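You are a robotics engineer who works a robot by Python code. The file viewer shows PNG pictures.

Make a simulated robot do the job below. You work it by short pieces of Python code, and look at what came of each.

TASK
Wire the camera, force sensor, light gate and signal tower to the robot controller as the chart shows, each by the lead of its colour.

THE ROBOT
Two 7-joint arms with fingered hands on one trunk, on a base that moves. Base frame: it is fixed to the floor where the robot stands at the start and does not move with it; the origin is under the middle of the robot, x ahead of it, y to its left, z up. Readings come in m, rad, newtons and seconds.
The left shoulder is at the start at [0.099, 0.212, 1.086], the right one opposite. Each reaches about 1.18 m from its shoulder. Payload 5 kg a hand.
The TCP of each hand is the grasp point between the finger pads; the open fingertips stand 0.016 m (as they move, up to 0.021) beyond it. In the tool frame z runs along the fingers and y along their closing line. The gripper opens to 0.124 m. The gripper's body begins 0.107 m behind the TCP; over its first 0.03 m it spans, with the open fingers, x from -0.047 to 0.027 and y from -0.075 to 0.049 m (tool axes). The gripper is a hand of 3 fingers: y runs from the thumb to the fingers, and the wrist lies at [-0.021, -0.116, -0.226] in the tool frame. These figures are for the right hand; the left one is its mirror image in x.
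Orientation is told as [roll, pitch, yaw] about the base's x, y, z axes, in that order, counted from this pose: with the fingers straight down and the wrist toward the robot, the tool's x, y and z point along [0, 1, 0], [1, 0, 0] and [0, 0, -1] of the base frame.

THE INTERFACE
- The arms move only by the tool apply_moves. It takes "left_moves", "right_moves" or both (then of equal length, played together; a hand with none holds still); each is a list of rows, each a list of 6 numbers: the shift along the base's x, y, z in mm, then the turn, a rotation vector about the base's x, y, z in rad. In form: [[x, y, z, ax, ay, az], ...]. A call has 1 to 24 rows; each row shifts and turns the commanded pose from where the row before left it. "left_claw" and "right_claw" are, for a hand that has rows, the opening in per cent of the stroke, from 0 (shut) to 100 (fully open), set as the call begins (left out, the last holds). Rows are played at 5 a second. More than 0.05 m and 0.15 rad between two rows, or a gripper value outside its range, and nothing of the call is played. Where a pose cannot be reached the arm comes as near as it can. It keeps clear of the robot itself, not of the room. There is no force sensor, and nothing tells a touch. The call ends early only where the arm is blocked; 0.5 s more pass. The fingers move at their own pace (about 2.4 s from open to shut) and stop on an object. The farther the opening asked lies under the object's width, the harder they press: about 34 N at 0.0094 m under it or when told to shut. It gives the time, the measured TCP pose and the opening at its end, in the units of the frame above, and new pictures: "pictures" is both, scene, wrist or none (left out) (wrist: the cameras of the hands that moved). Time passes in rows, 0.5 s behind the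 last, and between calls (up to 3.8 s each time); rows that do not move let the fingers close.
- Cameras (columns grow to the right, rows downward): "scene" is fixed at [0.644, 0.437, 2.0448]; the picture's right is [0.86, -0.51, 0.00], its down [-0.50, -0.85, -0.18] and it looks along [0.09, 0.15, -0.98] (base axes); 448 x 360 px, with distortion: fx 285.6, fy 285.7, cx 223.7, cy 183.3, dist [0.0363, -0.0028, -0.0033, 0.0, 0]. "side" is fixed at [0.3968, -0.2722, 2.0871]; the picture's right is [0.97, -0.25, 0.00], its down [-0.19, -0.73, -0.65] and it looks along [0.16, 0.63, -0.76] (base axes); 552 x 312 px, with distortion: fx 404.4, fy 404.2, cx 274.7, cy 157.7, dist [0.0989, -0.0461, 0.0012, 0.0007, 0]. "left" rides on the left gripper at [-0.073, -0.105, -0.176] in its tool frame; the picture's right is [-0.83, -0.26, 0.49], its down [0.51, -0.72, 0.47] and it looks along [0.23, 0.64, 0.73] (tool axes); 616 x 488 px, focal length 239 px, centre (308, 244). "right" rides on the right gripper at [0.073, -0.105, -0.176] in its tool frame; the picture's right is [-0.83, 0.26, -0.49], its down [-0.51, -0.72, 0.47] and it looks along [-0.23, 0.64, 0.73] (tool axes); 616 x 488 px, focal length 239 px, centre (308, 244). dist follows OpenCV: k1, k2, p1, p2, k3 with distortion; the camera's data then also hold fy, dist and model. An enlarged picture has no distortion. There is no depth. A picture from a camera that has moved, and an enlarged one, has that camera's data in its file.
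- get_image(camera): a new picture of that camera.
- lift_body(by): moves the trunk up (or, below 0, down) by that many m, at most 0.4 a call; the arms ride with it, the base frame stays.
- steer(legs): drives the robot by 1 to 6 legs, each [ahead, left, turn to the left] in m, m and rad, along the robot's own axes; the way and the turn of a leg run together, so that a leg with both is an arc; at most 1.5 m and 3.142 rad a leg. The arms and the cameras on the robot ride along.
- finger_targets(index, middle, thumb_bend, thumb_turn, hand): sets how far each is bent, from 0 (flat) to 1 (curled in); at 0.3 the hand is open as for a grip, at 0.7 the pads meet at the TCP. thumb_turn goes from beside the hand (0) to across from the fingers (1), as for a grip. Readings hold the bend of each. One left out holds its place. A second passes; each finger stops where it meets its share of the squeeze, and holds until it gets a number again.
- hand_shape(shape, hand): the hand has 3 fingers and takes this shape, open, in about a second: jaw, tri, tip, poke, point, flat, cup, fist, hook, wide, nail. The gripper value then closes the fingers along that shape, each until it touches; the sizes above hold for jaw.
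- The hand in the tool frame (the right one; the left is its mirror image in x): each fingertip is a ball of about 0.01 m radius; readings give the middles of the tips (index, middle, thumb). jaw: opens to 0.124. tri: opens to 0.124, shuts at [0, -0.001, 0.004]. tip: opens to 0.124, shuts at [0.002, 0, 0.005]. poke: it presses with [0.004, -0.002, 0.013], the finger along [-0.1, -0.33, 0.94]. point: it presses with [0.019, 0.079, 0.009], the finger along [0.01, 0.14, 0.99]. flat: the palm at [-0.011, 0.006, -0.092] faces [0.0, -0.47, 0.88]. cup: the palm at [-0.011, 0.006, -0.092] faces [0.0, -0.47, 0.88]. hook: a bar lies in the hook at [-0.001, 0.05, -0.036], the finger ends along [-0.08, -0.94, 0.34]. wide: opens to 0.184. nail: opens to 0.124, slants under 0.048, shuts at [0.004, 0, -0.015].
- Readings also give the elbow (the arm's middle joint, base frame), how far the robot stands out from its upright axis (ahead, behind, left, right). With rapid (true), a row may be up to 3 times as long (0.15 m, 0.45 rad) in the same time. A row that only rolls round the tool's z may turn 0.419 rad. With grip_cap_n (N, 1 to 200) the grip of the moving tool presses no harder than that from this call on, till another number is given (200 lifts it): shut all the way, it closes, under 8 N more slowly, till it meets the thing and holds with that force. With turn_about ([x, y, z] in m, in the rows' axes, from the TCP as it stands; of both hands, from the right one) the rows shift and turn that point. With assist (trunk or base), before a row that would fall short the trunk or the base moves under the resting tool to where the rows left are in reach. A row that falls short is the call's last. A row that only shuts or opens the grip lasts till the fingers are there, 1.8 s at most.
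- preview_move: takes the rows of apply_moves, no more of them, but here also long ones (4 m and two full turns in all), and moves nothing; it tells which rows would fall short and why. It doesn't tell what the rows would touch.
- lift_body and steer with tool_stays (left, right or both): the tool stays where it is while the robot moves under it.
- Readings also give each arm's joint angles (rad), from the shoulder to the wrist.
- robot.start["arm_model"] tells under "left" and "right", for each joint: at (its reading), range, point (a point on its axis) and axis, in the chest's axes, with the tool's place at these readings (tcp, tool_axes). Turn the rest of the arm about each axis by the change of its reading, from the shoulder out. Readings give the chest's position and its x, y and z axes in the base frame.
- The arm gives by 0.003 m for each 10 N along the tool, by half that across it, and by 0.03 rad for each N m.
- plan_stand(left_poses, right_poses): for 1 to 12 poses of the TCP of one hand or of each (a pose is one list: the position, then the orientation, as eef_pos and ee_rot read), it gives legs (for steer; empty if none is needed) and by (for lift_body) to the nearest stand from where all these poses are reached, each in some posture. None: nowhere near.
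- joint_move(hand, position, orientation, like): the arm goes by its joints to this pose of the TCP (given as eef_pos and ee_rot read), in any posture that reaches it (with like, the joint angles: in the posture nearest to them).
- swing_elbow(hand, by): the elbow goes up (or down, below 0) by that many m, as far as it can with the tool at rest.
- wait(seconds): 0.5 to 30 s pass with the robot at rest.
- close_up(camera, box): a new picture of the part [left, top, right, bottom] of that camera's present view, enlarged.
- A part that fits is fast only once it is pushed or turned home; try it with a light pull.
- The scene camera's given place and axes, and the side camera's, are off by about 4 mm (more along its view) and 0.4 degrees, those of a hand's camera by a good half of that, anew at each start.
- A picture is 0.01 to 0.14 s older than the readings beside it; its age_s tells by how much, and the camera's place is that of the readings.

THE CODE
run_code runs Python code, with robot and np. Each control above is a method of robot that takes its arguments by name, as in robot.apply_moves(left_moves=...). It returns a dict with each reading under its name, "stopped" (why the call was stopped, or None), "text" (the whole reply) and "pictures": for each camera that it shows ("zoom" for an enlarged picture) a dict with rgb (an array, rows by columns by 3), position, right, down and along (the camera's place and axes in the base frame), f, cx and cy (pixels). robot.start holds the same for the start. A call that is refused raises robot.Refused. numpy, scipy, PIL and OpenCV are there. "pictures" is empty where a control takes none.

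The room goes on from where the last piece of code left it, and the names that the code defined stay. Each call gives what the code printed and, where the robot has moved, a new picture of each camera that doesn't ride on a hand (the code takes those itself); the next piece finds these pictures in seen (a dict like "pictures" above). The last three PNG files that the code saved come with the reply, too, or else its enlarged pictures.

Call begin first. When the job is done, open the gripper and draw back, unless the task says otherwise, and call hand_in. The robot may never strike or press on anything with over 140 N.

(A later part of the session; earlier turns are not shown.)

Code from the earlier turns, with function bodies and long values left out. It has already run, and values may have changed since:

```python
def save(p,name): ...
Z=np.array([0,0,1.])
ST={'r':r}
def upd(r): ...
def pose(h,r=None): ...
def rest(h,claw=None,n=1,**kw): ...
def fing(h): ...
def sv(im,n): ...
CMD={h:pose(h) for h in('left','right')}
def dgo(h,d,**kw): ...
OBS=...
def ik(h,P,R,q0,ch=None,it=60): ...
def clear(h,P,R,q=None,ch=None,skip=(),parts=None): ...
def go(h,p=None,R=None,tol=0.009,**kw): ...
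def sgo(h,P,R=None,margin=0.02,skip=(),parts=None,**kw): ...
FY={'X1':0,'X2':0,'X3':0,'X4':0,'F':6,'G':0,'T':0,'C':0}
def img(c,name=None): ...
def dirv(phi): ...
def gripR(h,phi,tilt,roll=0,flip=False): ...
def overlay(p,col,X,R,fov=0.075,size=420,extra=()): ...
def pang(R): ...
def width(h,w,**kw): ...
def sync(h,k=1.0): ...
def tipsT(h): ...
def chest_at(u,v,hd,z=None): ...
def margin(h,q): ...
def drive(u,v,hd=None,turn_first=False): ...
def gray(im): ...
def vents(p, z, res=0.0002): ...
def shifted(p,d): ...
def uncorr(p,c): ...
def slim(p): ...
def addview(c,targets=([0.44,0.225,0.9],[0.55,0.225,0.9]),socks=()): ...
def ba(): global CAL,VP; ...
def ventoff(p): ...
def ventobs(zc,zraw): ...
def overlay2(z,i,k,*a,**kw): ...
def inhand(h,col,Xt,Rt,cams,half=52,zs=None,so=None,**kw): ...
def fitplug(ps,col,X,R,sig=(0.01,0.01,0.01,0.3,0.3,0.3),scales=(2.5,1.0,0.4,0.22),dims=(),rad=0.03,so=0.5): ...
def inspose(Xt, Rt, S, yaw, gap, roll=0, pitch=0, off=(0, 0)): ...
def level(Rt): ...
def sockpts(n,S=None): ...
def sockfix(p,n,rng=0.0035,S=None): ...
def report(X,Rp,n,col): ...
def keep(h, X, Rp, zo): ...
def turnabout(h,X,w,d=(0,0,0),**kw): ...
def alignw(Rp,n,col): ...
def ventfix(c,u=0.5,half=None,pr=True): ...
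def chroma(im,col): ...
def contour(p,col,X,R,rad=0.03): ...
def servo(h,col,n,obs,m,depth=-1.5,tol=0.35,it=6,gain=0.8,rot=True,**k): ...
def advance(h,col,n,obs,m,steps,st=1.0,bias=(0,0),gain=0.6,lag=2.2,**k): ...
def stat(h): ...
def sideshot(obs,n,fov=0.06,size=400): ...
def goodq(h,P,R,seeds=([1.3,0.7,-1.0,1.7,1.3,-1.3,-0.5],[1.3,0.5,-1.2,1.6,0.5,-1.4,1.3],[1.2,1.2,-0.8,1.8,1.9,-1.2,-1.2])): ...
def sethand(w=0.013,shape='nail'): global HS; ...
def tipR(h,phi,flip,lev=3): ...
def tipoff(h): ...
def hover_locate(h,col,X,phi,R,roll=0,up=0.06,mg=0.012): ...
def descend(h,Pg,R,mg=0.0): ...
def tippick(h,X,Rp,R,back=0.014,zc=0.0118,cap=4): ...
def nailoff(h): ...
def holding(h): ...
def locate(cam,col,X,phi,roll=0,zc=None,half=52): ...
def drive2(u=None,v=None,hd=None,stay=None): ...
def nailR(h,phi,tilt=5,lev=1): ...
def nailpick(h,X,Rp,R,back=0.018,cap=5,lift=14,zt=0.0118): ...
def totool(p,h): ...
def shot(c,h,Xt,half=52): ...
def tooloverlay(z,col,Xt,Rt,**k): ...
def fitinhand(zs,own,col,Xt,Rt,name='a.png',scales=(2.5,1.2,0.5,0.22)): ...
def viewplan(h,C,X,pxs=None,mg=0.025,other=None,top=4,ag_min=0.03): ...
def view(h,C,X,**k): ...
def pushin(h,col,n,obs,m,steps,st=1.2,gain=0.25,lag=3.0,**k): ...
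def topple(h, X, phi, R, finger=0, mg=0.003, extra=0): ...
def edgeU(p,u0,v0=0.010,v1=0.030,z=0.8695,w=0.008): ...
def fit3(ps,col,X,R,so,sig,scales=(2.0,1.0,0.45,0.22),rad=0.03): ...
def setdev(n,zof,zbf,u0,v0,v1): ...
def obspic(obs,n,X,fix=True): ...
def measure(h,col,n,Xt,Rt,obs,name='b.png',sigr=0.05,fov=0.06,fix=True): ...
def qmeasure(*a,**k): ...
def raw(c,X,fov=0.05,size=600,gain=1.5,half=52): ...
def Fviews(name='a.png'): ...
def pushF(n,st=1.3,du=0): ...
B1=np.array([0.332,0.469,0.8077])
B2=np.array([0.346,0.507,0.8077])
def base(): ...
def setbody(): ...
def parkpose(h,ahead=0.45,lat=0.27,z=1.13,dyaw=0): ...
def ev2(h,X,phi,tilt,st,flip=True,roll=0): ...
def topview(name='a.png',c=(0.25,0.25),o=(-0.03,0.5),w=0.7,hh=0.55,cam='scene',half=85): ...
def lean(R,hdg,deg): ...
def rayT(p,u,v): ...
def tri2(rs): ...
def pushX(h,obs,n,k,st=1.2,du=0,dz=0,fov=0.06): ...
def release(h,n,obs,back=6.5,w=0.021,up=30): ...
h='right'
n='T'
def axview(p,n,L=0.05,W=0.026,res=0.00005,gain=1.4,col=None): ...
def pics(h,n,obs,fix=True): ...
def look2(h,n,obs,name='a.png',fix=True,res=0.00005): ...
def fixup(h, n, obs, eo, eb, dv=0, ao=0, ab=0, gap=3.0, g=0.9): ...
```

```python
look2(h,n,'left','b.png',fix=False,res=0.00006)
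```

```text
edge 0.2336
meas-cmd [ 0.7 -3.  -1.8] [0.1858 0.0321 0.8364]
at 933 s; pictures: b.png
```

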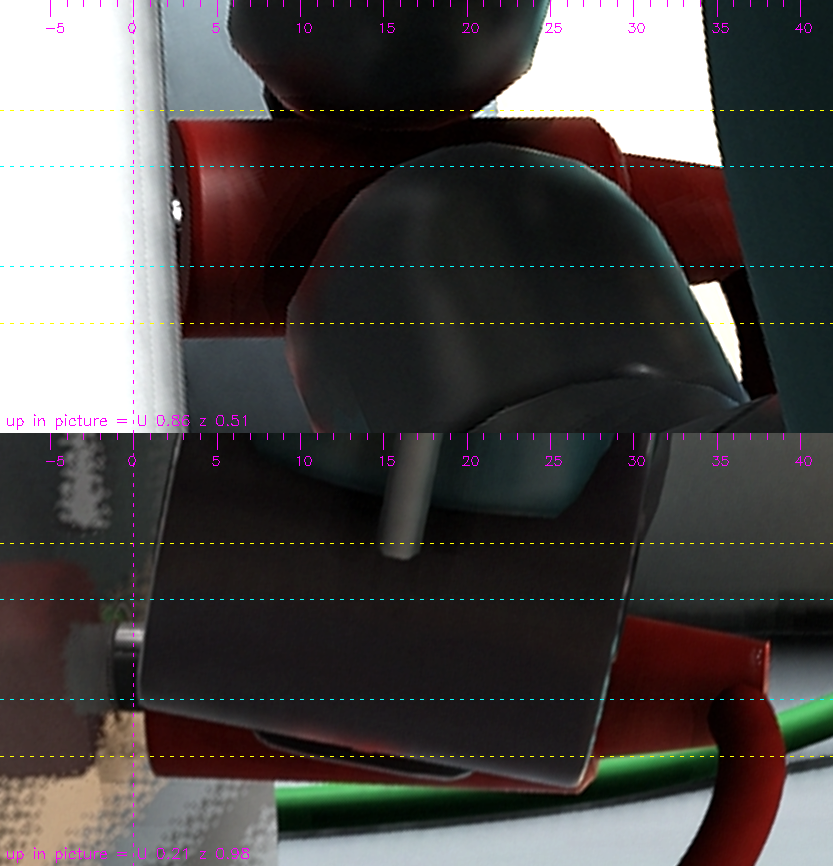

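```python
rest(h,0,2,grip_cap_n=26)
pushX(h,'left',n,3,st=1.0)
look2(h,n,'left','b.png',fix=False,res=0.00007)
```

```text
0 meas-cmd [ 0.4 -3.7 -1.9] [0.1855 0.0323 0.8363] [[7.3, 10.4, -14.8], [3.2, -14.0, -15.1]]
1 meas-cmd [ 0.7 -2.4 -1.7] [0.1858 0.0346 0.8365] [[7.3, 10.4, -14.8], [3.2, -14.0, -15.1]]
2 meas-cmd [ 1.5 -3.2 -0.2] [0.1866 0.0348 0.838 ] [[7.3, 10.4, -14.8], [3.2, -14.0, -15.1]]
edge 0.2305
meas-cmd [ 1.5 -3.2 -0.2] [0.1866 0.0348 0.838 ]
at 935 s; pictures: scene, side, a.png, b.png
```

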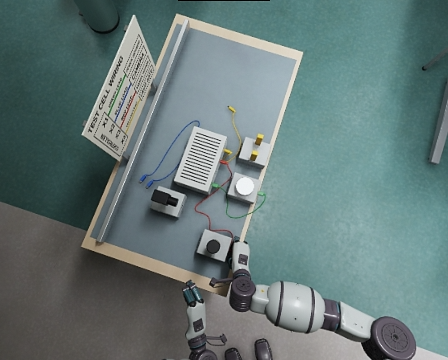

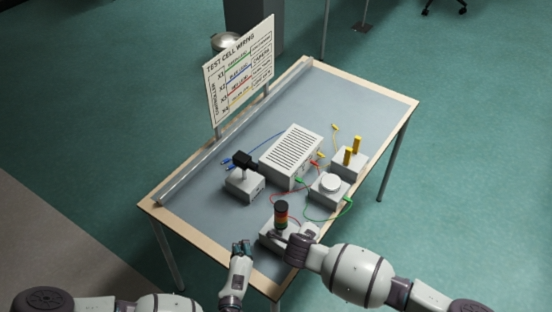

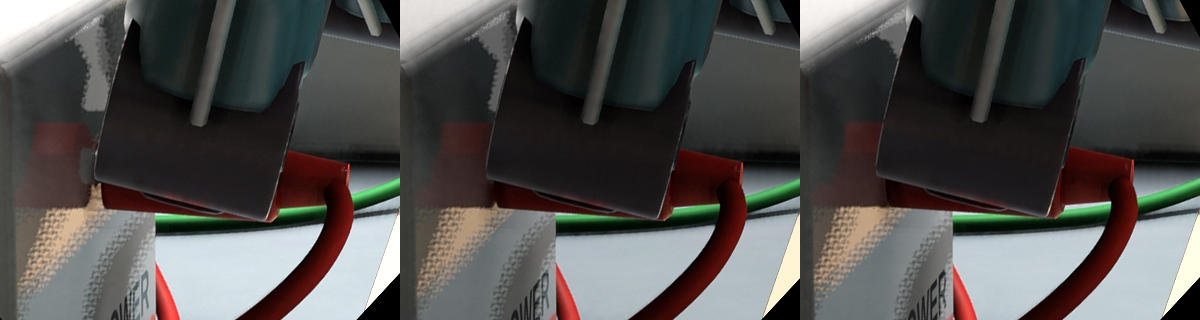

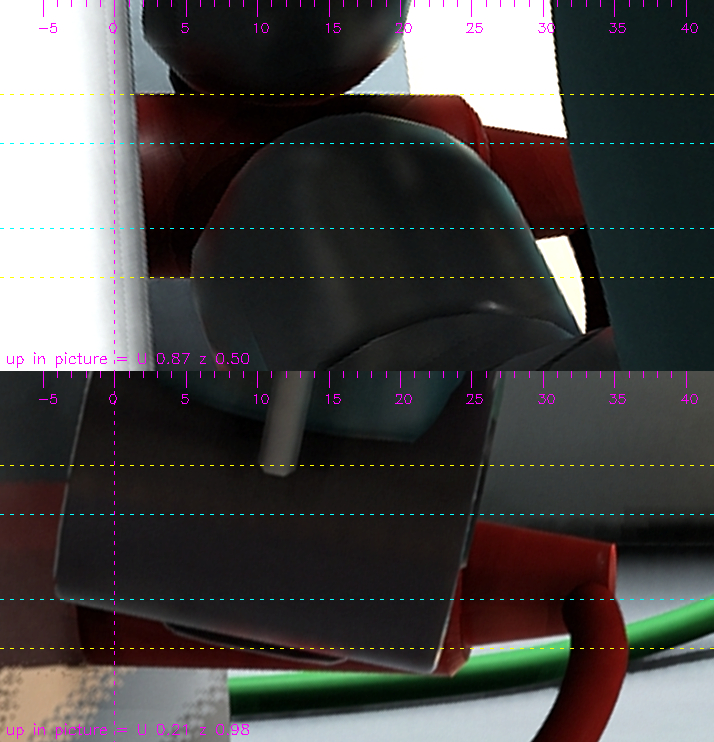

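```python
release(h,n,'left',back=5.2,w=0.024,up=40)
```

```text
meas-cmd [ 1.3 -0.2 -0.3] [0.1864 0.0347 0.8379]
meas-cmd [ 0.7  1.4 -0.5] [0.1858 0.0342 0.8377]
at 941 s; pictures: scene, side, a.png
```

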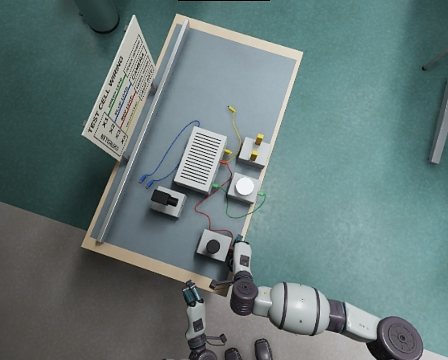

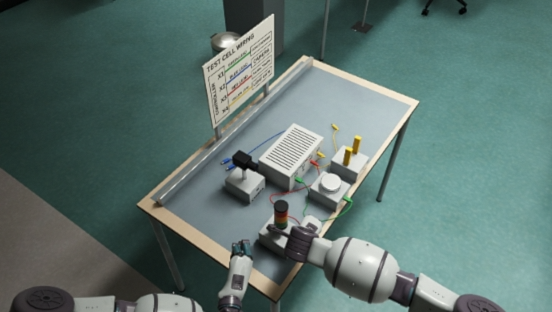

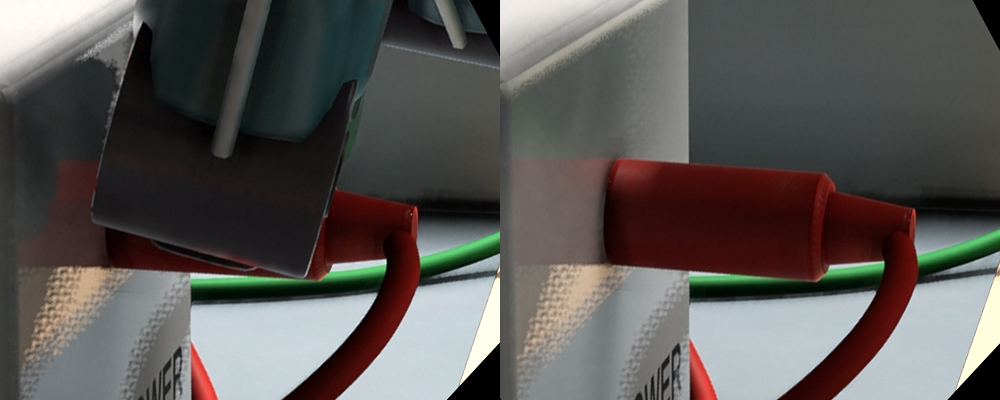

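```python
OBS['pT']=('box',[0.1826,0.032,0.845],[0.006,0.018,0.006],0)
sethand(0.03,'nail')
dgo(h,[0,-40,40],step=0.015,quiet=True);sgo(h,[0.2,-0.15,1.13],nailR(h,110,0))
sgo('left',CMD['left'][0]+[-0.03,0.08,0.12],quiet=True)
sethand(0.024,'tip')
Xp=B1-dirv(161)*0.013;Xp[2]=0.812
for hh,flip in (('right',True),('left',False)):
  for st in ([(0.0,-0.43,70),(0.15,-0.42,80),(0.25,-0.40,90),(-0.3,-0.2,45),(-0.4,0.1,20)] if hh=='right' else [(0.4,-0.42,80),(0.55,-0.42,90),(0.65,-0.4,100)]):
    out=[]
    for tilt in (-30,-15,0,15,30):
        for roll in (5,12):
            R=gripR(hh,161,tilt,roll,flip);P=Xp-R@tipoff(hh);ch=chest_at(*st)
            q,e=ik(hh,P,R,[1.4,0.3,-1.2,1.3,0.8,-1.2,0.6],ch=ch,it=100);c=clear(hh,P,R,q,ch=ch,skip=('table',))
            if e<0.002: out.append((round(c[0]*1000),tilt,roll,c[1],c[2],round(margin(hh,q),2),round(q[3],2)))
    print(hh,st,sorted(out,reverse=True)[:3])
sv(np.zeros((8,8,3),np.uint8),'a.png')
```

```text
right at [ 0.2004 -0.1509  1.1271] err mm [ 0.4 -0.9 -2.9] rot deg [ 0.34 -0.27 -0.26] w 0.0244 q [ 1.59  1.   -1.27  2.13  0.86 -1.55  1.31]
right (0.0, -0.43, 70) [(11, 0, 12, 'cam', 'thumb3', 0.27, np.float64(0.31)), (8, 30, 12, 'cam', 'thumb1', 0.41, np.float64(0.45)), (7, 15, 12, 'cam', 'thumb3', 0.41, np.float64(0.44))]
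right (0.15, -0.42, 80) [(11, 0, 12, 'cam', 'thumb3', 0.59, np.float64(0.86)), (8, 30, 12, 'cam', 'thumb1', 0.74, np.float64(1.0)), (7, 15, 12, 'cam', 'thumb3', 0.68, np.float64(0.96))]
right (0.25, -0.4, 90) [(11, 0, 12, 'cam', 'thumb3', 0.73, np.float64(1.11)), (8, 30, 12, 'cam', 'thumb1', 0.89, np.float64(1.26)), (7, 15, 12, 'cam', 'thumb3', 0.83, np.float64(1.21))]
right (-0.3, -0.2, 45) [(9, 0, 12, 'camhead', 'fore', 0.44, np.float64(0.54)), (8, -30, 12, 'camhead', 'fore', 0.41, np.float64(0.7)), (7, 15, 12, 'cam', 'thumb3', 0.18, np.float64(0.21))]
right (-0.4, 0.1, 20) [(10, -30, 12, 'camhead', 'fore', 0.58, np.float64(1.21)), (4, 0, 12, 'camhead', 'fore', 0.56, np.float64(0.96)), (3, 15, 12, 'camhead', 'fore', 0.5, np.float64(0.74))]
left (0.4, -0.42, 80) [(12, -15, 12, 'camhead', 'fore', 0.96, np.float64(1.06)), (10, -30, 12, 'rail', 'mid', 0.91, np.float64(0.95)), (5, 30, 12, 'camhead', 'fore', 0.76, np.float64(1.17))]
left (0.55, -0.42, 90) [(10, -30, 12, 'rail', 'mid', 0.6, np.float64(0.63)), (9, 30, 12, 'cam', 'thumb1', 0.85, np.float64(1.14)), (6, 15, 12, 'camhead', 'fore', 0.88, np.float64(1.08))]
left (0.65, -0.4, 100) [(9, 30, 12, 'cam', 'thumb1', 0.78, np.float64(1.08)), (7, 15, 12, 'cam', 'thumb3', 0.79, np.float64(0.99)), (6, 0, 12, 'camhead', 'fore', 0.77, np.float64(0.84))]
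at 946 s; pictures: scene, side, a.png
```

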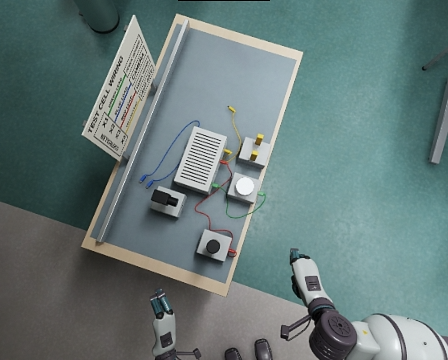

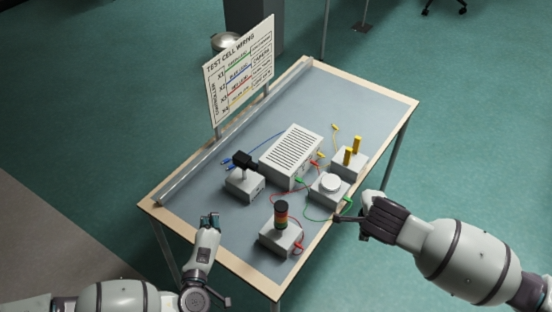

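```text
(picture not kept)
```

```python
sethand(0.03,'nail')
P,R=parkpose('left',0.64,0.34,1.15);sgo('left',P,R)
drive(-0.3,-0.52);drive(0.22,-0.52,88,turn_first=True);drive(0.24,-0.41)
print(pose('left')[0],pose('right')[0])
sv(np.zeros((8,8,3),np.uint8),'a.png')
```

```text
left at [-0.1427  0.3087  1.1491] err mm [ 0.7 -2.  -0.9] rot deg [-0.32 -0.14 -0.17] w 0.0318 q [ 2.16  1.29 -1.87  2.12  1.15 -1.12  0.94]
drive [-0.2933 -0.5229  0.    ] 34.17196339190447
drive [ 0.2139 -0.5169  0.    ] 88.71754548835884
drive [ 0.2373 -0.4147  0.    ] 89.06132016543732
[-0.0943  0.2288  1.1498] [0.4795 0.2482 1.1266]
at 963 s; pictures: scene, side, a.png
```

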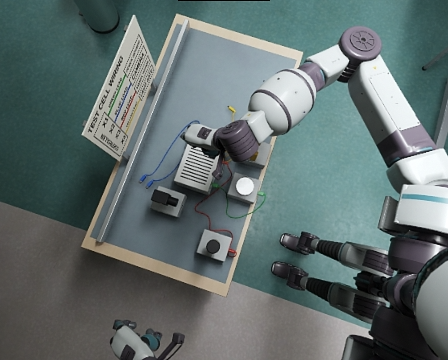

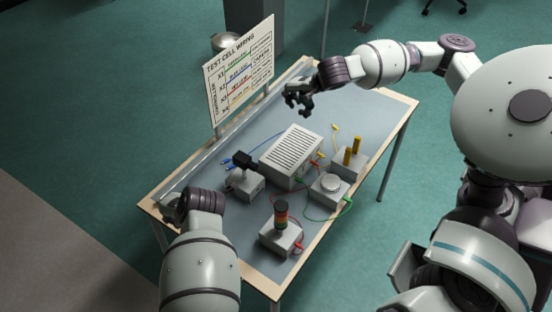

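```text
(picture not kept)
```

```python
h='right';col='blue'
upd(robot.hand_shape(shape='tip',hand=h));width(h,0.021);fing(h);sethand(0.021,'tip')
R=gripR(h,161,30,6,True)
Xp=B1-dirv(161)*0.013;Xp[2]=0.812;Pg=Xp-R@tipoff(h)
sgo(h,[0.42,0.40,1.02],R,quiet=True)
sgo(h,Pg+[0.03,-0.005,0.10],R,quiet=True,margin=0.012)
sgo(h,Pg+[0.025,-0.003,0.05],R,settle=2,margin=0.008,step=0.01)
X1_,Rp1,z1=locate(h,col,B1,161,roll=90);X2_,Rp2,z2=locate(h,col,B2,161,roll=90)
sv(np.hstack([overlay(z1,col,X1_,Rp1,fov=0.08,size=550),overlay(z2,col,X2_,Rp2,fov=0.08,size=550)]),'a.png');save(img(h),'b.png')
```

```text
tip 0.0204 [0.63, 0.93, 0.63, 1.0] [[0.0024, 0.0204, 0.0049], [-0.0132, -0.0041, -0.0566], [0.0003, -0.0213, 0.0032]]
right at [0.3719 0.4613 0.8667] err mm [-0.5 -0.2  1.9] rot deg [0.32 0.1  0.17] w 0.0204 q [ 1.26  0.62 -1.25  1.34  0.82 -0.77  1.34]
blue [0.3331 0.4687 0.8079] [161.  -0.  90.] (170, 0.76)
blue [0.3465 0.5063 0.8079] [160.6  -0.   90. ] (227, 0.61)
at 972 s; pictures: scene, side, a.png, b.png
```

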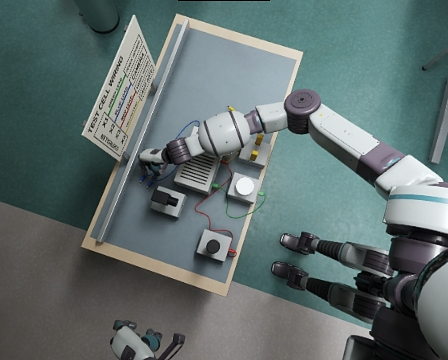

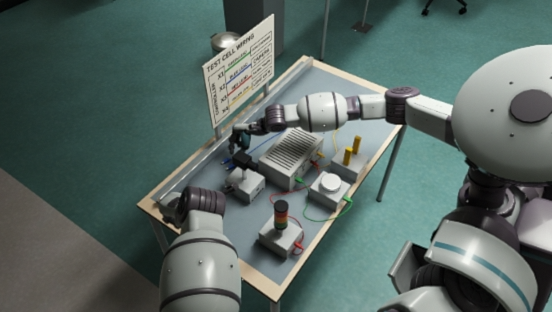

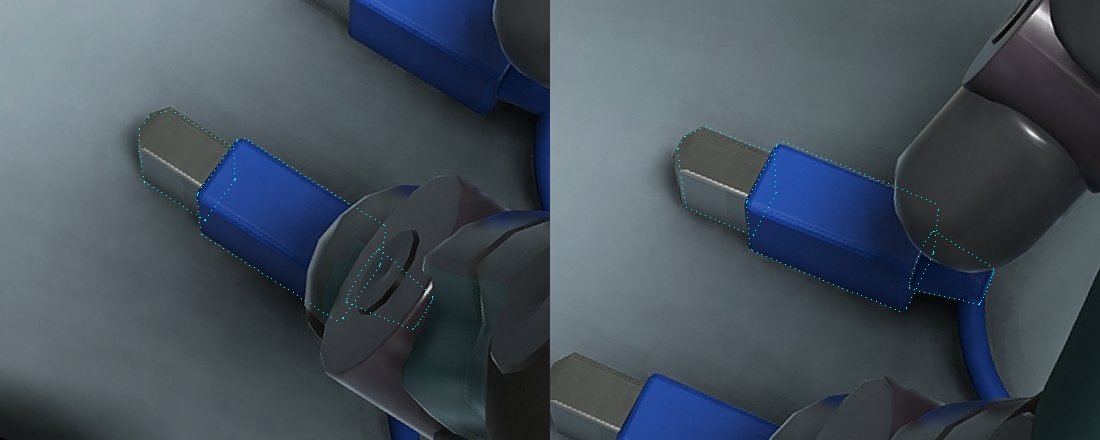

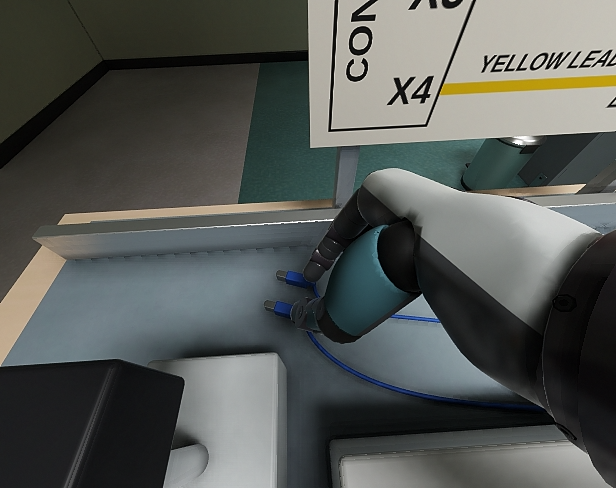

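```python
Xp=X1_-dirv(161)*0.0135;Xp[2]=0.8122;Pg=Xp-R@tipoff(h)-dirv(71)*0.001
ax=-dirv(161)*0.4+Z
sgo(h,Pg+ax*0.025,R,settle=1,margin=0.003,skip=('table',),step=0.006,quiet=True);sync(h)
sgo(h,Pg+ax*0.010,R,settle=1,margin=0.003,skip=('table',),step=0.004,quiet=True);sync(h,0.6)
sgo(h,Pg,R,settle=1,margin=0.002,skip=('table',),step=0.003);print(tipsT(h))
rest(h,0,4,grip_cap_n=5);fing(h)
dgo(h,ax*14,step=0.004,settle=1,quiet=True);fing(h)
sv(raw(h,Xp+ax*0.014,fov=0.12,size=700,half=80),'a.png')
```

```text
right at [0.3481 0.4621 0.8181] err mm [-0.7 -1.1  3.1] rot deg [ 0.3  -0.14  0.19] w 0.0194 q [ 1.22  0.56 -1.27  1.26  0.75 -0.72  1.37]
[[0.3496 0.481  0.8136]
 [0.3392 0.4423 0.8167]]
tip 0.0062 [0.67, 0.98, 0.67, 1.0] [[0.0036, 0.0116, 0.0049], [-0.0123, -0.0037, -0.0676], [-0.0001, -0.0158, 0.0034]]
tip 0.0047 [0.65, 0.97, 0.67, 1.0] [[0.0029, 0.0132, 0.0057], [-0.0124, -0.004, -0.0652], [0.0, -0.0161, 0.0043]]
at 980 s; pictures: scene, side, a.png
```

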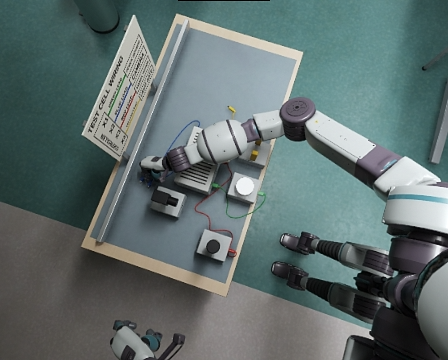

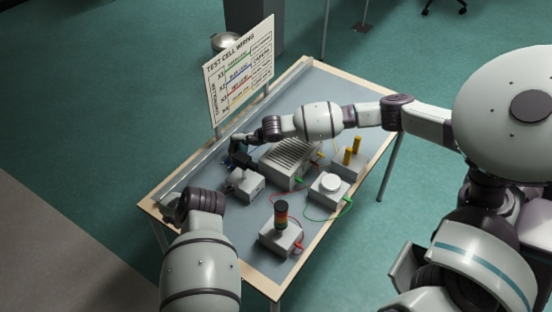

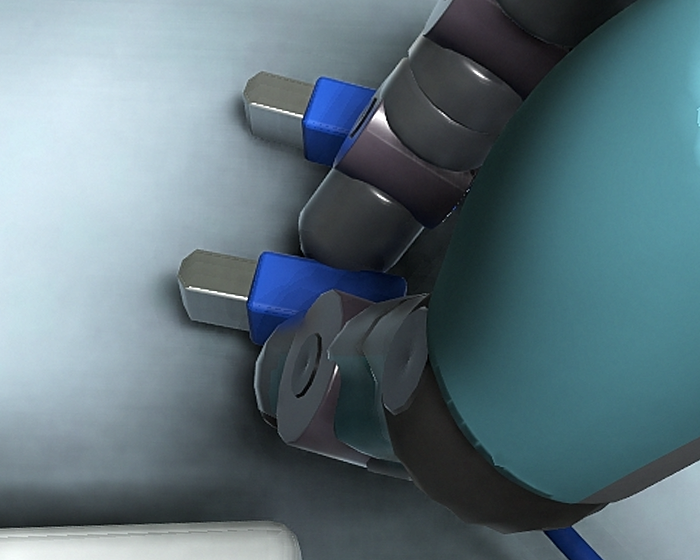

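```python
sgo(h,CMD[h][0]+[0.045,-0.012,0],margin=0.003,skip=('table',),step=0.006,quiet=True);fing(h)
Xt=R.T@(X1_-Pg)-R.T@np.array([0,0,0.003]);Rt=R.T@Rp1
Xt,Rt=fitinhand([shot(h,h,Xt)],[True],col,Xt,Rt)
P,Rr=pose(h);print(P+Rr@Xt,pang(Rr@Rt));save(img(h),'b.png')
```

```text
tip 0.0047 [0.65, 0.97, 0.67, 1.0] [[0.0029, 0.0132, 0.0057], [-0.0124, -0.004, -0.0652], [0.0, -0.0161, 0.0043]]
[11.1456 -5.9211 14.7405] (218, 0.51, array([ 0., -0.]))
[[ 0.8613  0.4948  0.1155]
 [-0.0879 -0.0788  0.993 ]
 [ 0.5004 -0.8654 -0.0243]]
[0.3804 0.4483 0.822 ] [166.2   0.3  91.4]
at 982 s; pictures: scene, side, a.png, b.png
```

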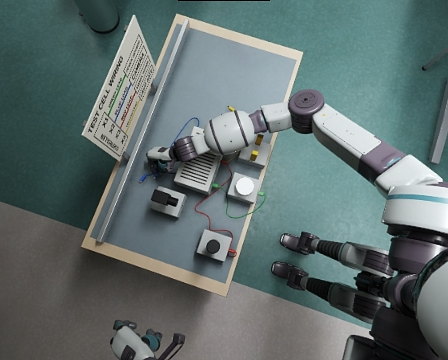

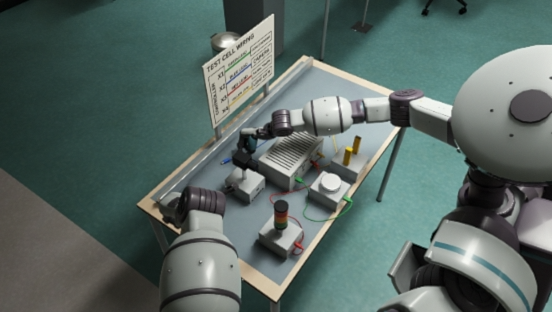

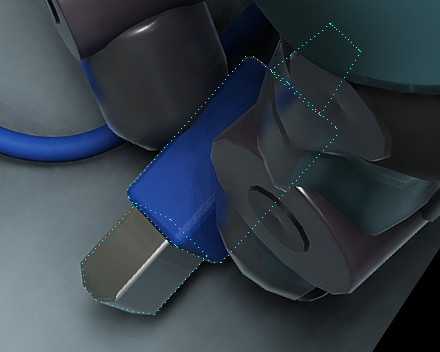

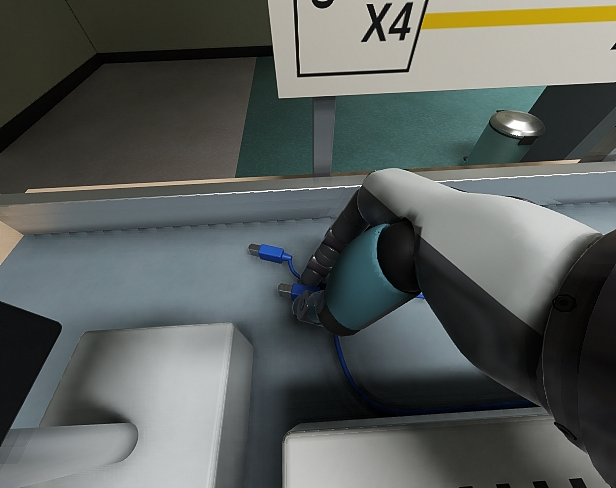

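```python
dgo(h,[8,-14,0],step=0.005,quiet=True)
dgo(h,[0,0,-10],step=0.003,quiet=True,settle=1)
P,Rr=pose(h);Xc=P+Rr@Xt;print(Xc)
dgo(h,[0,0,-(Xc[2]-0.8075)*1000],step=0.002,quiet=True,settle=1)
P,Rr=pose(h);Xc=P+Rr@Xt;Rc=Rr@Rt;print(Xc,tipsT(h))
width(h,0.020)
phi=pang(Rc)[0];R=gripR(h,phi,28,3.5,True);Xp=Xc-dirv(phi)*0.0135;Xp[2]=0.8115;Pg=Xp-R@tipoff(h)
print(clear(h,Pg,R,ST['r'][h+'_joint angles'],skip=('table',)))
sync(h);go(h,Pg,R,step=0.002,astep=0.03,settle=1);print(tipsT(h))
for k in range(4):
    if tipsT(h)[:,2].mean()<0.8118: break
    dgo(h,[0,0,-1],step=0.002,quiet=True);print(tipsT(h)[:,2])
rest(h,0,4,grip_cap_n=6);fing(h)
dgo(h,[0,0,20],step=0.004,settle=1,quiet=True);rest(h,0,2,grip_cap_n=10);fing(h)
Xt=R.T@(Xc-Pg);Rt=R.T@Rc
Xt,Rt=fitinhand([shot(h,h,Xt)],[True],col,Xt,Rt)
```

```text
[0.3872 0.4325 0.8117]
[0.387  0.433  0.8101] [[0.4039 0.4464 0.8122]
 [0.3979 0.419  0.8145]]
(0.0165, 'ctl', 'palm')
right at [0.4062 0.4331 0.8173] err mm [3.1 3.3 2.9] rot deg [ 0.34  0.17 -0.22] w 0.0204 q [ 1.22  0.68 -1.29  1.35  0.81 -0.65  1.25]
[[0.406  0.4535 0.8113]
 [0.3994 0.413  0.8159]]
[0.8114 0.8158]
[0.8121 0.8151]
[0.8125 0.8164]
[0.8123 0.8163]
tip 0.0051 [0.66, 1.0, 0.67, 1.0] [[0.0031, 0.0126, 0.0055], [-0.0131, -0.0037, -0.0691], [0.0006, -0.0156, 0.0028]]
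tip 0.0052 [0.67, 0.99, 0.67, 1.0] [[0.0031, 0.0126, 0.0055], [-0.0125, -0.0039, -0.0668], [-0.0011, -0.0157, 0.004]]
[19.2168 -4.7414 17.0354] (133, 0.71, array([ 0., -0.]))
[[ 0.8856  0.4516  0.1083]
 [-0.0485 -0.1419  0.9887]
 [ 0.4619 -0.8808 -0.1038]]
at 997 s; pictures: scene, side, a.png
```

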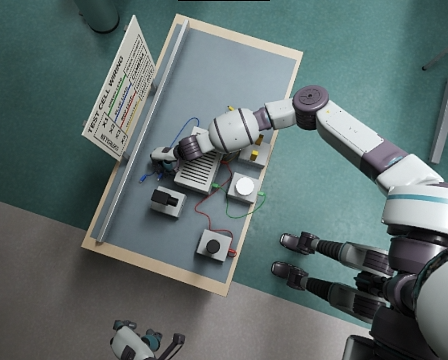

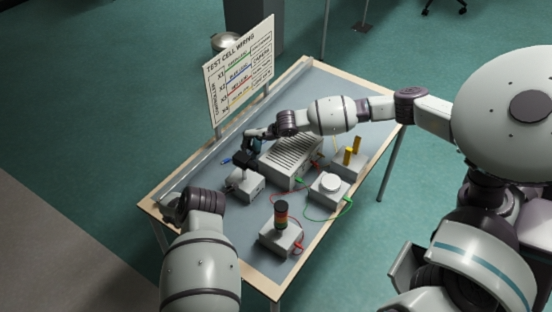

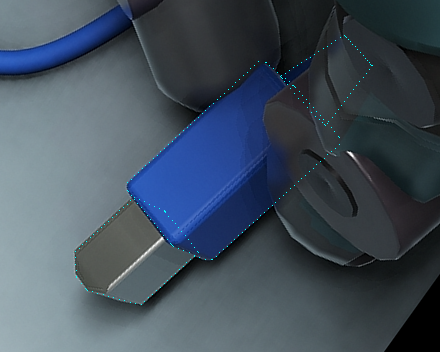

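```python
def tipR(h,phi,flip,lev=3,tilt=0):
    s=1 if (h=='left')!=flip else -1
    return gripR(h,phi,tilt,-lev*s,flip)
P,Rr=pose(h);Xc=P+Rr@Xt;Rc=Rr@Rt;print(Xc,pang(Rc))
dgo(h,[25,-8,0],step=0.005,quiet=True,settle=1);sync(h)
P,Rr=pose(h);Xc=P+Rr@Xt
dgo(h,[0,0,-(Xc[2]-0.8078)*1000],step=0.003,quiet=True,settle=1);print(tipsT(h))
P,Rr=pose(h);Xc=P+Rr@Xt;Rc=Rr@Rt
width(h,0.022);dgo(h,[10,0,35],step=0.006,quiet=True,settle=2)
X1_,Rp1,z1=locate(h,col,Xc,pang(Rc)[0],roll=90)
sv(overlay(z1,col,X1_,Rp1,fov=0.1,size=700),'a.png')
phi=pang(Rp1)[0]
for tl in (0,10,20):
    R=tipR(h,phi,True,tilt=tl);Xp=X1_-dirv(phi)*0.0135;Xp[2]=0.8115;Pg=Xp-R@tipoff(h);q,e=ik(h,Pg,R,ST['r'][h+'_joint angles']);print(tl,clear(h,Pg,R,q,skip=('table',)),e)
```

```text
[0.3796 0.431  0.8207] [168.8   0.5  85.5]
[[0.4259 0.4368 0.811 ]
 [0.4228 0.4098 0.8128]]
blue [0.4041 0.4415 0.8079] [162.9  -0.   90. ] (144, 0.19)
0 (-0.0214, 'camhead', 'cam') 0.00015995105766588143
10 (0.0108, 'camhead', 'cam') 2.458966777780796e-05
20 (0.0167, 'ctl', 'palm') 2.454778475854629e-06
at 1003 s; pictures: scene, side, a.png
```

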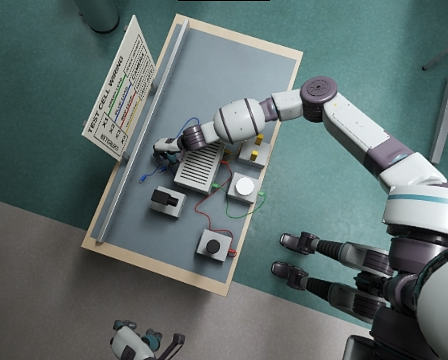

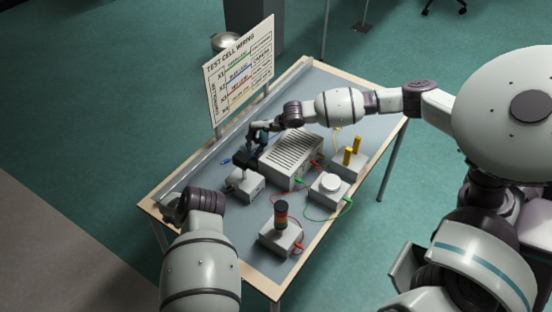

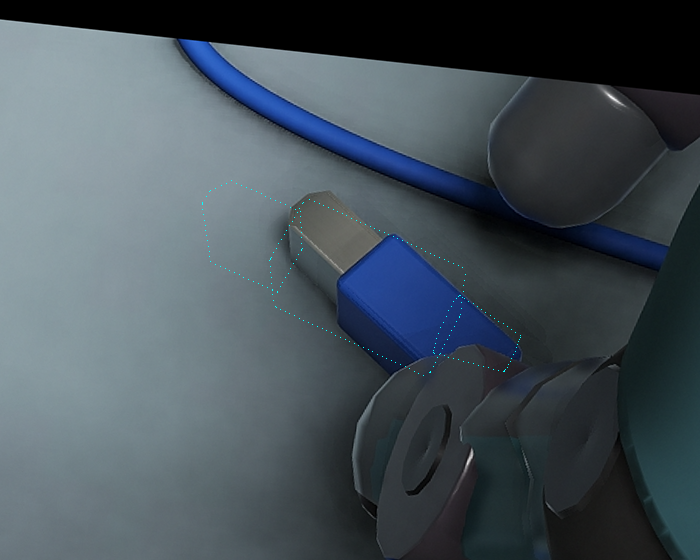

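```python
dgo(h,[15,0,15],step=0.006,quiet=True,settle=2)
Xa,Ra,za=locate(h,col,[0.4155,0.4365],140,roll=90);Xb,Rb,zb=locate(h,col,[0.4155,0.4365],140,roll=0)
sv(np.hstack([overlay(za,col,Xa,Ra,fov=0.08,size=550),overlay(zb,col,Xb,Rb,fov=0.08,size=550)]),'a.png');save(img(h),'b.png')
```

```text
blue [0.4167 0.4389 0.8079] [143.4   0.   90. ] (167, 0.77)
blue [0.4168 0.4414 0.8059] [143.   0.  -0.] (167, 0.43)
at 1005 s; pictures: scene, side, a.png, b.png
```

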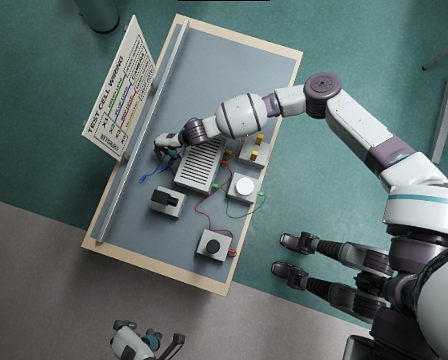

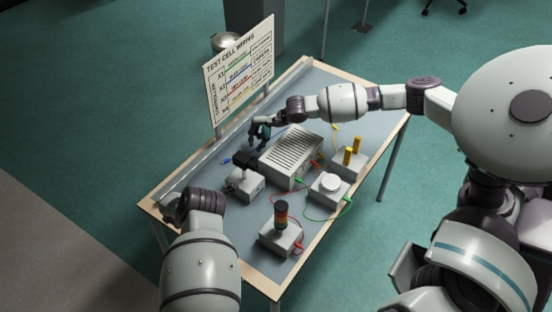

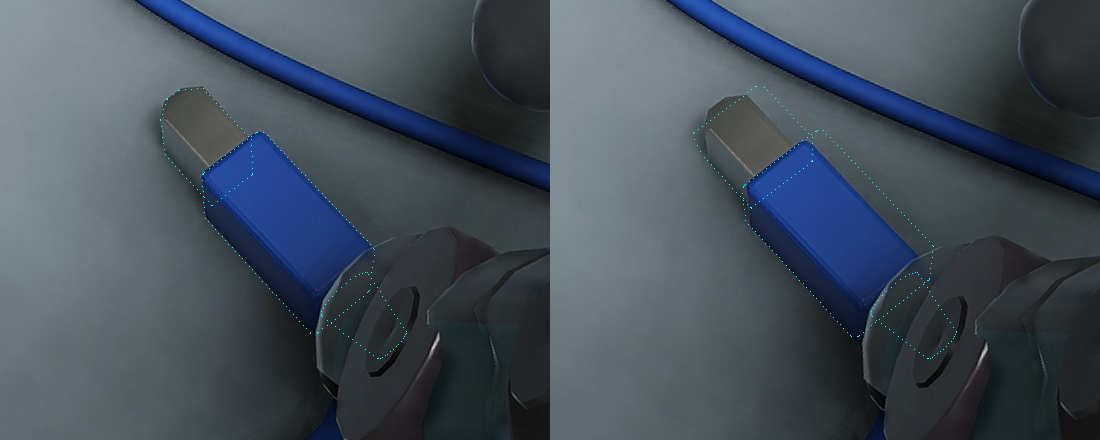

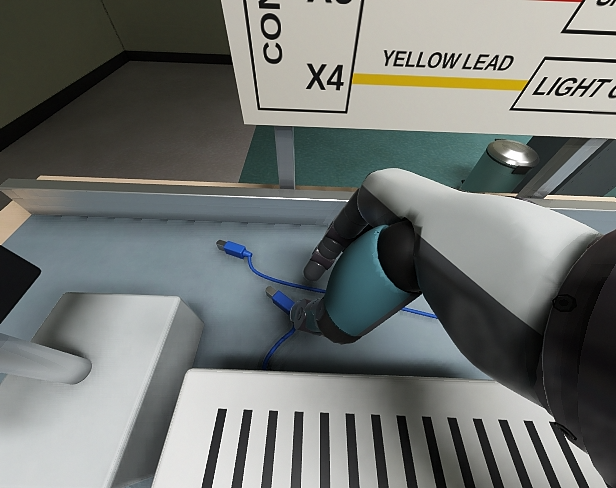

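```python
width(h,0.0195);sethand(0.02,'tip')
Xp=Xa-dirv(143.4)*0.013;Xp[2]=0.8115
for ph,tl in ((143,20),(148,18),(150,15),(152,15)):
    R=tipR(h,ph,True,tilt=tl,lev=1.5);Pg=Xp-R@tipoff(h);q,e=ik(h,Pg,R,ST['r'][h+'_joint angles']);print(ph,tl,clear(h,Pg,R,q,skip=('table',)),e)
R=tipR(h,148,True,tilt=18,lev=1.5);Pg=Xp-R@tipoff(h)
sgo(h,Pg+[0,0,0.04],R,margin=0.006,step=0.008,quiet=True)
descend(h,Pg,R,mg=0.004);print(tipsT(h))
for k in range(3):
    if tipsT(h)[:,2].mean()<0.8118: break
    dgo(h,[0,0,-1],step=0.002,quiet=True);print(tipsT(h)[:,2],((pose(h)[0]-CMD[h][0])*1000).round(1))
rest(h,0,4,grip_cap_n=6);fing(h)
dgo(h,[0,0,20],step=0.004,settle=1,quiet=True);rest(h,0,2,grip_cap_n=10);fing(h)
Xt=R.T@(Xa-Pg);Rt=R.T@Ra
Xt,Rt=fitinhand([shot(h,h,Xt)],[True],col,Xt,Rt)
```

```text
143 20 (0.0105, 'ctl', 'palm') 3.2065027774378956e-06
148 18 (0.0141, 'ctl', 'palm') 1.3210002560172219e-06
150 15 (0.0183, 'ctl', 'palm') 1.1466415611559066e-06
152 15 (0.0187, 'ctl', 'palm') 7.350769540130729e-07
clear at grip (0.0141, 'ctl', 'palm')
check right (0.0141, 'ctl', 'palm') ikerr 0.0000 arms (0.438, 'cam', 'idx1') q [ 1.19  0.64 -1.29  1.45  0.41 -1.02  1.67]
right at [0.4298 0.4293 0.8171] err mm [ 0.5 -0.9  2.2] rot deg [-0.14  0.01 -0.17] w 0.0208 q [ 1.2   0.65 -1.29  1.45  0.41 -1.03  1.68]
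[[0.4375 0.4473 0.8144]
 [0.4183 0.4115 0.8141]]
[0.8148 0.8134] [ 0.5 -1.4  3.6]
[0.8149 0.8135] [ 0.3 -0.9  4.7]
[0.8144 0.814 ] [ 0.3 -0.7  5.2]
tip 0.0066 [0.68, 0.99, 0.67, 1.0] [[0.0035, 0.0113, 0.0055], [-0.0125, -0.0058, -0.0674], [-0.0001, -0.0159, 0.0039]]
tip 0.0072 [0.67, 0.98, 0.67, 1.0] [[0.003, 0.0125, 0.0051], [-0.0135, -0.0039, -0.066], [0.0007, -0.0161, 0.0027]]
[13.1244 -4.9444 12.4238] (147, 0.6, array([ 0., -0.]))
[[ 0.9451  0.3217  0.057 ]
 [-0.052  -0.0242  0.9984]
 [ 0.3225 -0.9465 -0.0061]]
at 1015 s; pictures: scene, side, a.png
```

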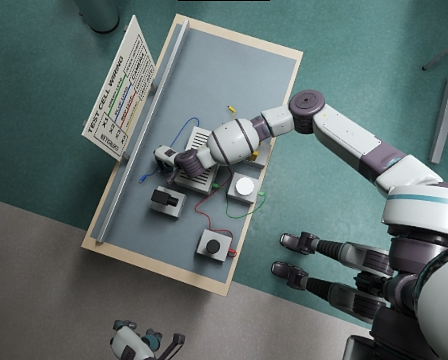

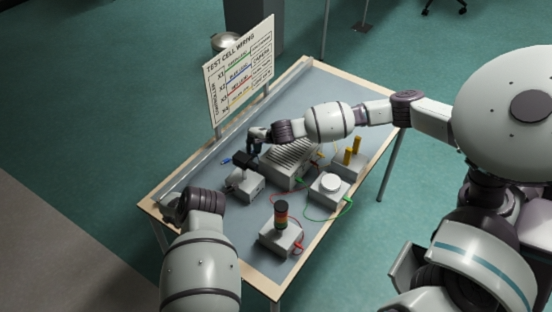

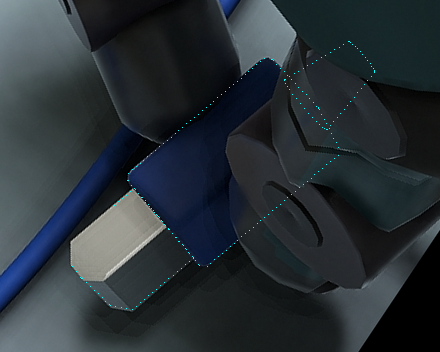

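```python
sethand(0.012,'tip')
sgo(h,CMD[h][0]+[0.02,0,0.07],margin=0.005,quiet=True,step=0.01)
sgo(h,[0.62,0.41,0.96],gripR(h,150,15,0,True),quiet=True,step=0.02)
sgo(h,[0.85,0.33,0.95],gripR(h,150,10,0,True),quiet=True,step=0.02)
sgo(h,[0.94,0.27,0.92],gripR(h,150,10,0,True),step=0.008)
fing(h);topview(c=(0.6,0.38),o=(0.25,0.6),w=0.8,hh=0.5)
```

```text
right at [0.9424 0.2709 0.9206] err mm [2.4 0.9 0.6] rot deg [0.27 0.01 0.01] w 0.0057 q [ 1.18  1.37 -1.22  1.43  1.15 -0.65  0.82]
tip 0.0057 [0.67, 0.99, 0.68, 1.0] [[0.003, 0.0125, 0.0051], [-0.0125, -0.003, -0.0687], [0.0, -0.0164, 0.0038]]
at 1027 s; pictures: scene, side, a.png
```

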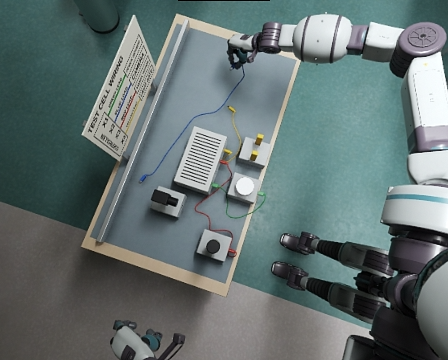

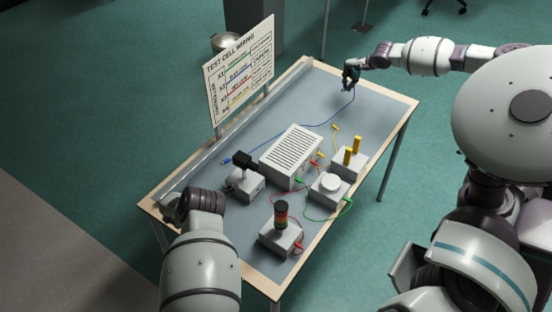

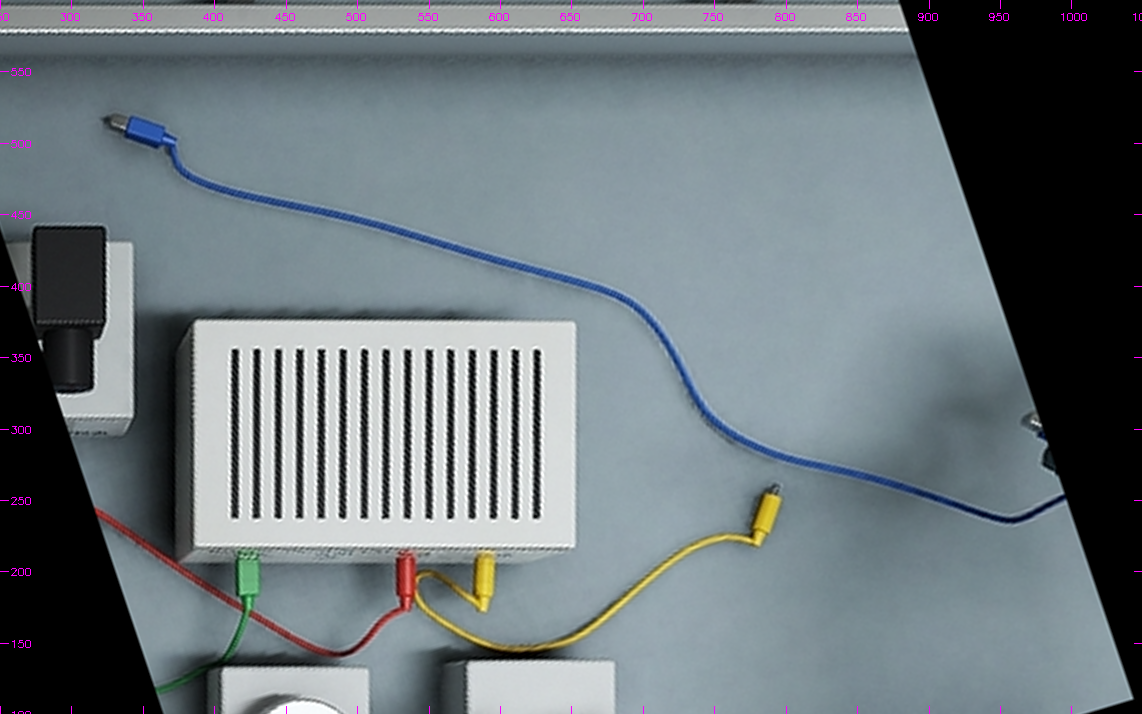

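```python
sgo(h,[0.98,0.29,1.02],gripR(h,150,10,0,True),step=0.008,quiet=True)
sgo(h,[1.08,0.26,1.02],gripR(h,145,5,0,True),step=0.006)
fing(h);topview(c=(0.6,0.38),o=(0.25,0.6),w=0.8,hh=0.5)
```

```text
right at [1.0803 0.2622 1.0216] err mm [0.3 2.2 1.6] rot deg [ 0.06  0.08 -0.09] w 0.0042 q [ 1.31  1.38 -1.15  1.19  1.3  -0.83  0.51]
tip 0.0042 [0.67, 0.99, 0.68, 1.0] [[0.0032, 0.0116, 0.0061], [-0.0125, -0.003, -0.0687], [0.0014, -0.016, 0.0034]]
at 1034 s; pictures: scene, side, a.png
```

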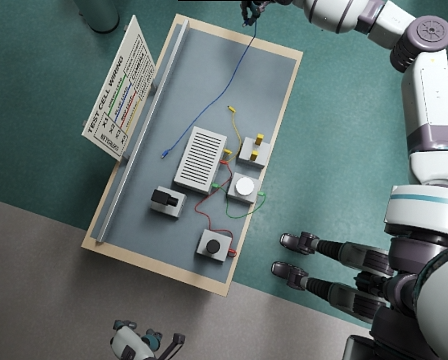

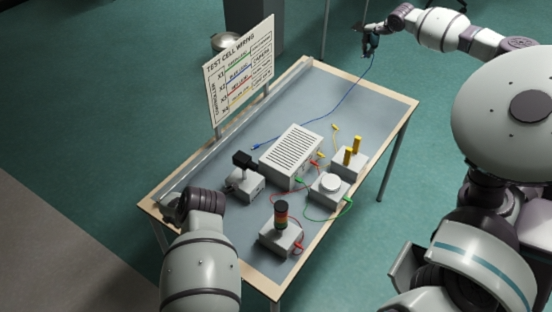

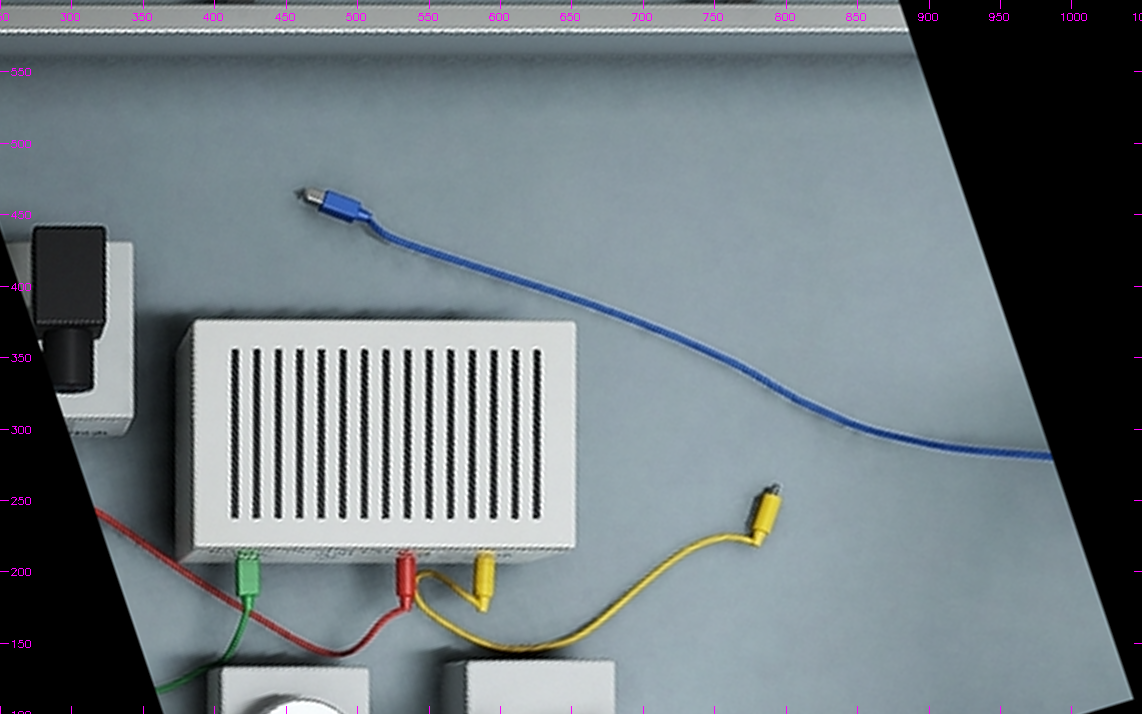

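```python
Rc_=gripR(h,165,10,-12,True)
sgo(h,[0.95,0.38,1.0],gripR(h,155,10,-5,True),step=0.015,quiet=True)
sgo(h,[0.80,0.49,0.95],Rc_,step=0.015,quiet=True,margin=0.015)
sgo(h,[0.55,0.50,0.91],Rc_,step=0.015,quiet=True,margin=0.012)
sgo(h,[0.35,0.505,0.91],Rc_,step=0.015,quiet=True,margin=0.012)
sgo('left',CMD['left'][0]+[-0.12,-0.03,0],quiet=True)
sgo(h,[0.17,0.49,0.90],gripR(h,160,10,-5,True),step=0.012,margin=0.012)
fing(h);sv(raw('side',[0.42,0.45,0.8],fov=0.6,size=900,half=120,gain=1.1),'b.png');topview(c=(0.4,0.4),o=(0.0,0.6),w=0.8,hh=0.45)
```

```text
Traceback (most recent call last):
  File "code192", line 5, in <module>
    sgo(h,[0.35,0.505,0.91],Rc_,step=0.015,quiet=True,margin=0.012)
    ~~~^^^^^^^^^^^^^^^^^^^^^^^^^^^^^^^^^^^^^^^^^^^^^^^^^^^^^^^^^^^^
  File "code22", line 17, in sgo
    if b[0]<margin or ag[0]<0.01: raise RuntimeError('clearance %s %s'%(b,ag))
                                  ^^^^^^^^^^^^^^^^^^^^^^^^^^^^^^^^^^^^^^^^^^^^
RuntimeError: clearance (0.0099, 'chart', 'idx2') (0.355, 'cam', 'idx2')
at 1044 s; pictures: scene, side
```

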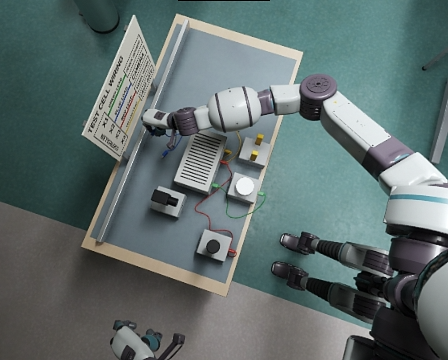

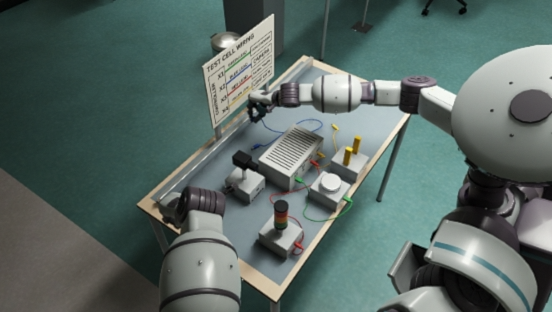

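```python
sgo(h,[0.50,0.493,0.905],Rc_,step=0.015,quiet=True,margin=0.01)
sgo(h,[0.33,0.496,0.905],Rc_,step=0.015,quiet=True,margin=0.012)
sgo('left',CMD['left'][0]+[-0.12,-0.03,0],quiet=True)
sgo(h,[0.17,0.495,0.90],gripR(h,160,10,-5,True),step=0.012,margin=0.012)
fing(h);sv(raw('side',[0.42,0.45,0.8],fov=0.6,size=900,half=120,gain=1.1),'b.png');topview(c=(0.4,0.4),o=(0.0,0.6),w=0.8,hh=0.45)
```

```text
right at [0.1706 0.4944 0.8991] err mm [ 0.6 -0.6 -0.9] rot deg [ 0.03 -0.04 -0.19] w 0.0045 q [ 1.32  0.16 -1.22  1.14  0.34 -1.21  1.4 ]
tip 0.0045 [0.67, 0.99, 0.68, 1.0] [[0.0032, 0.0116, 0.0061], [-0.0125, -0.003, -0.0687], [0.0001, -0.0167, 0.0036]]
at 1053 s; pictures: scene, side, b.png, a.png
```

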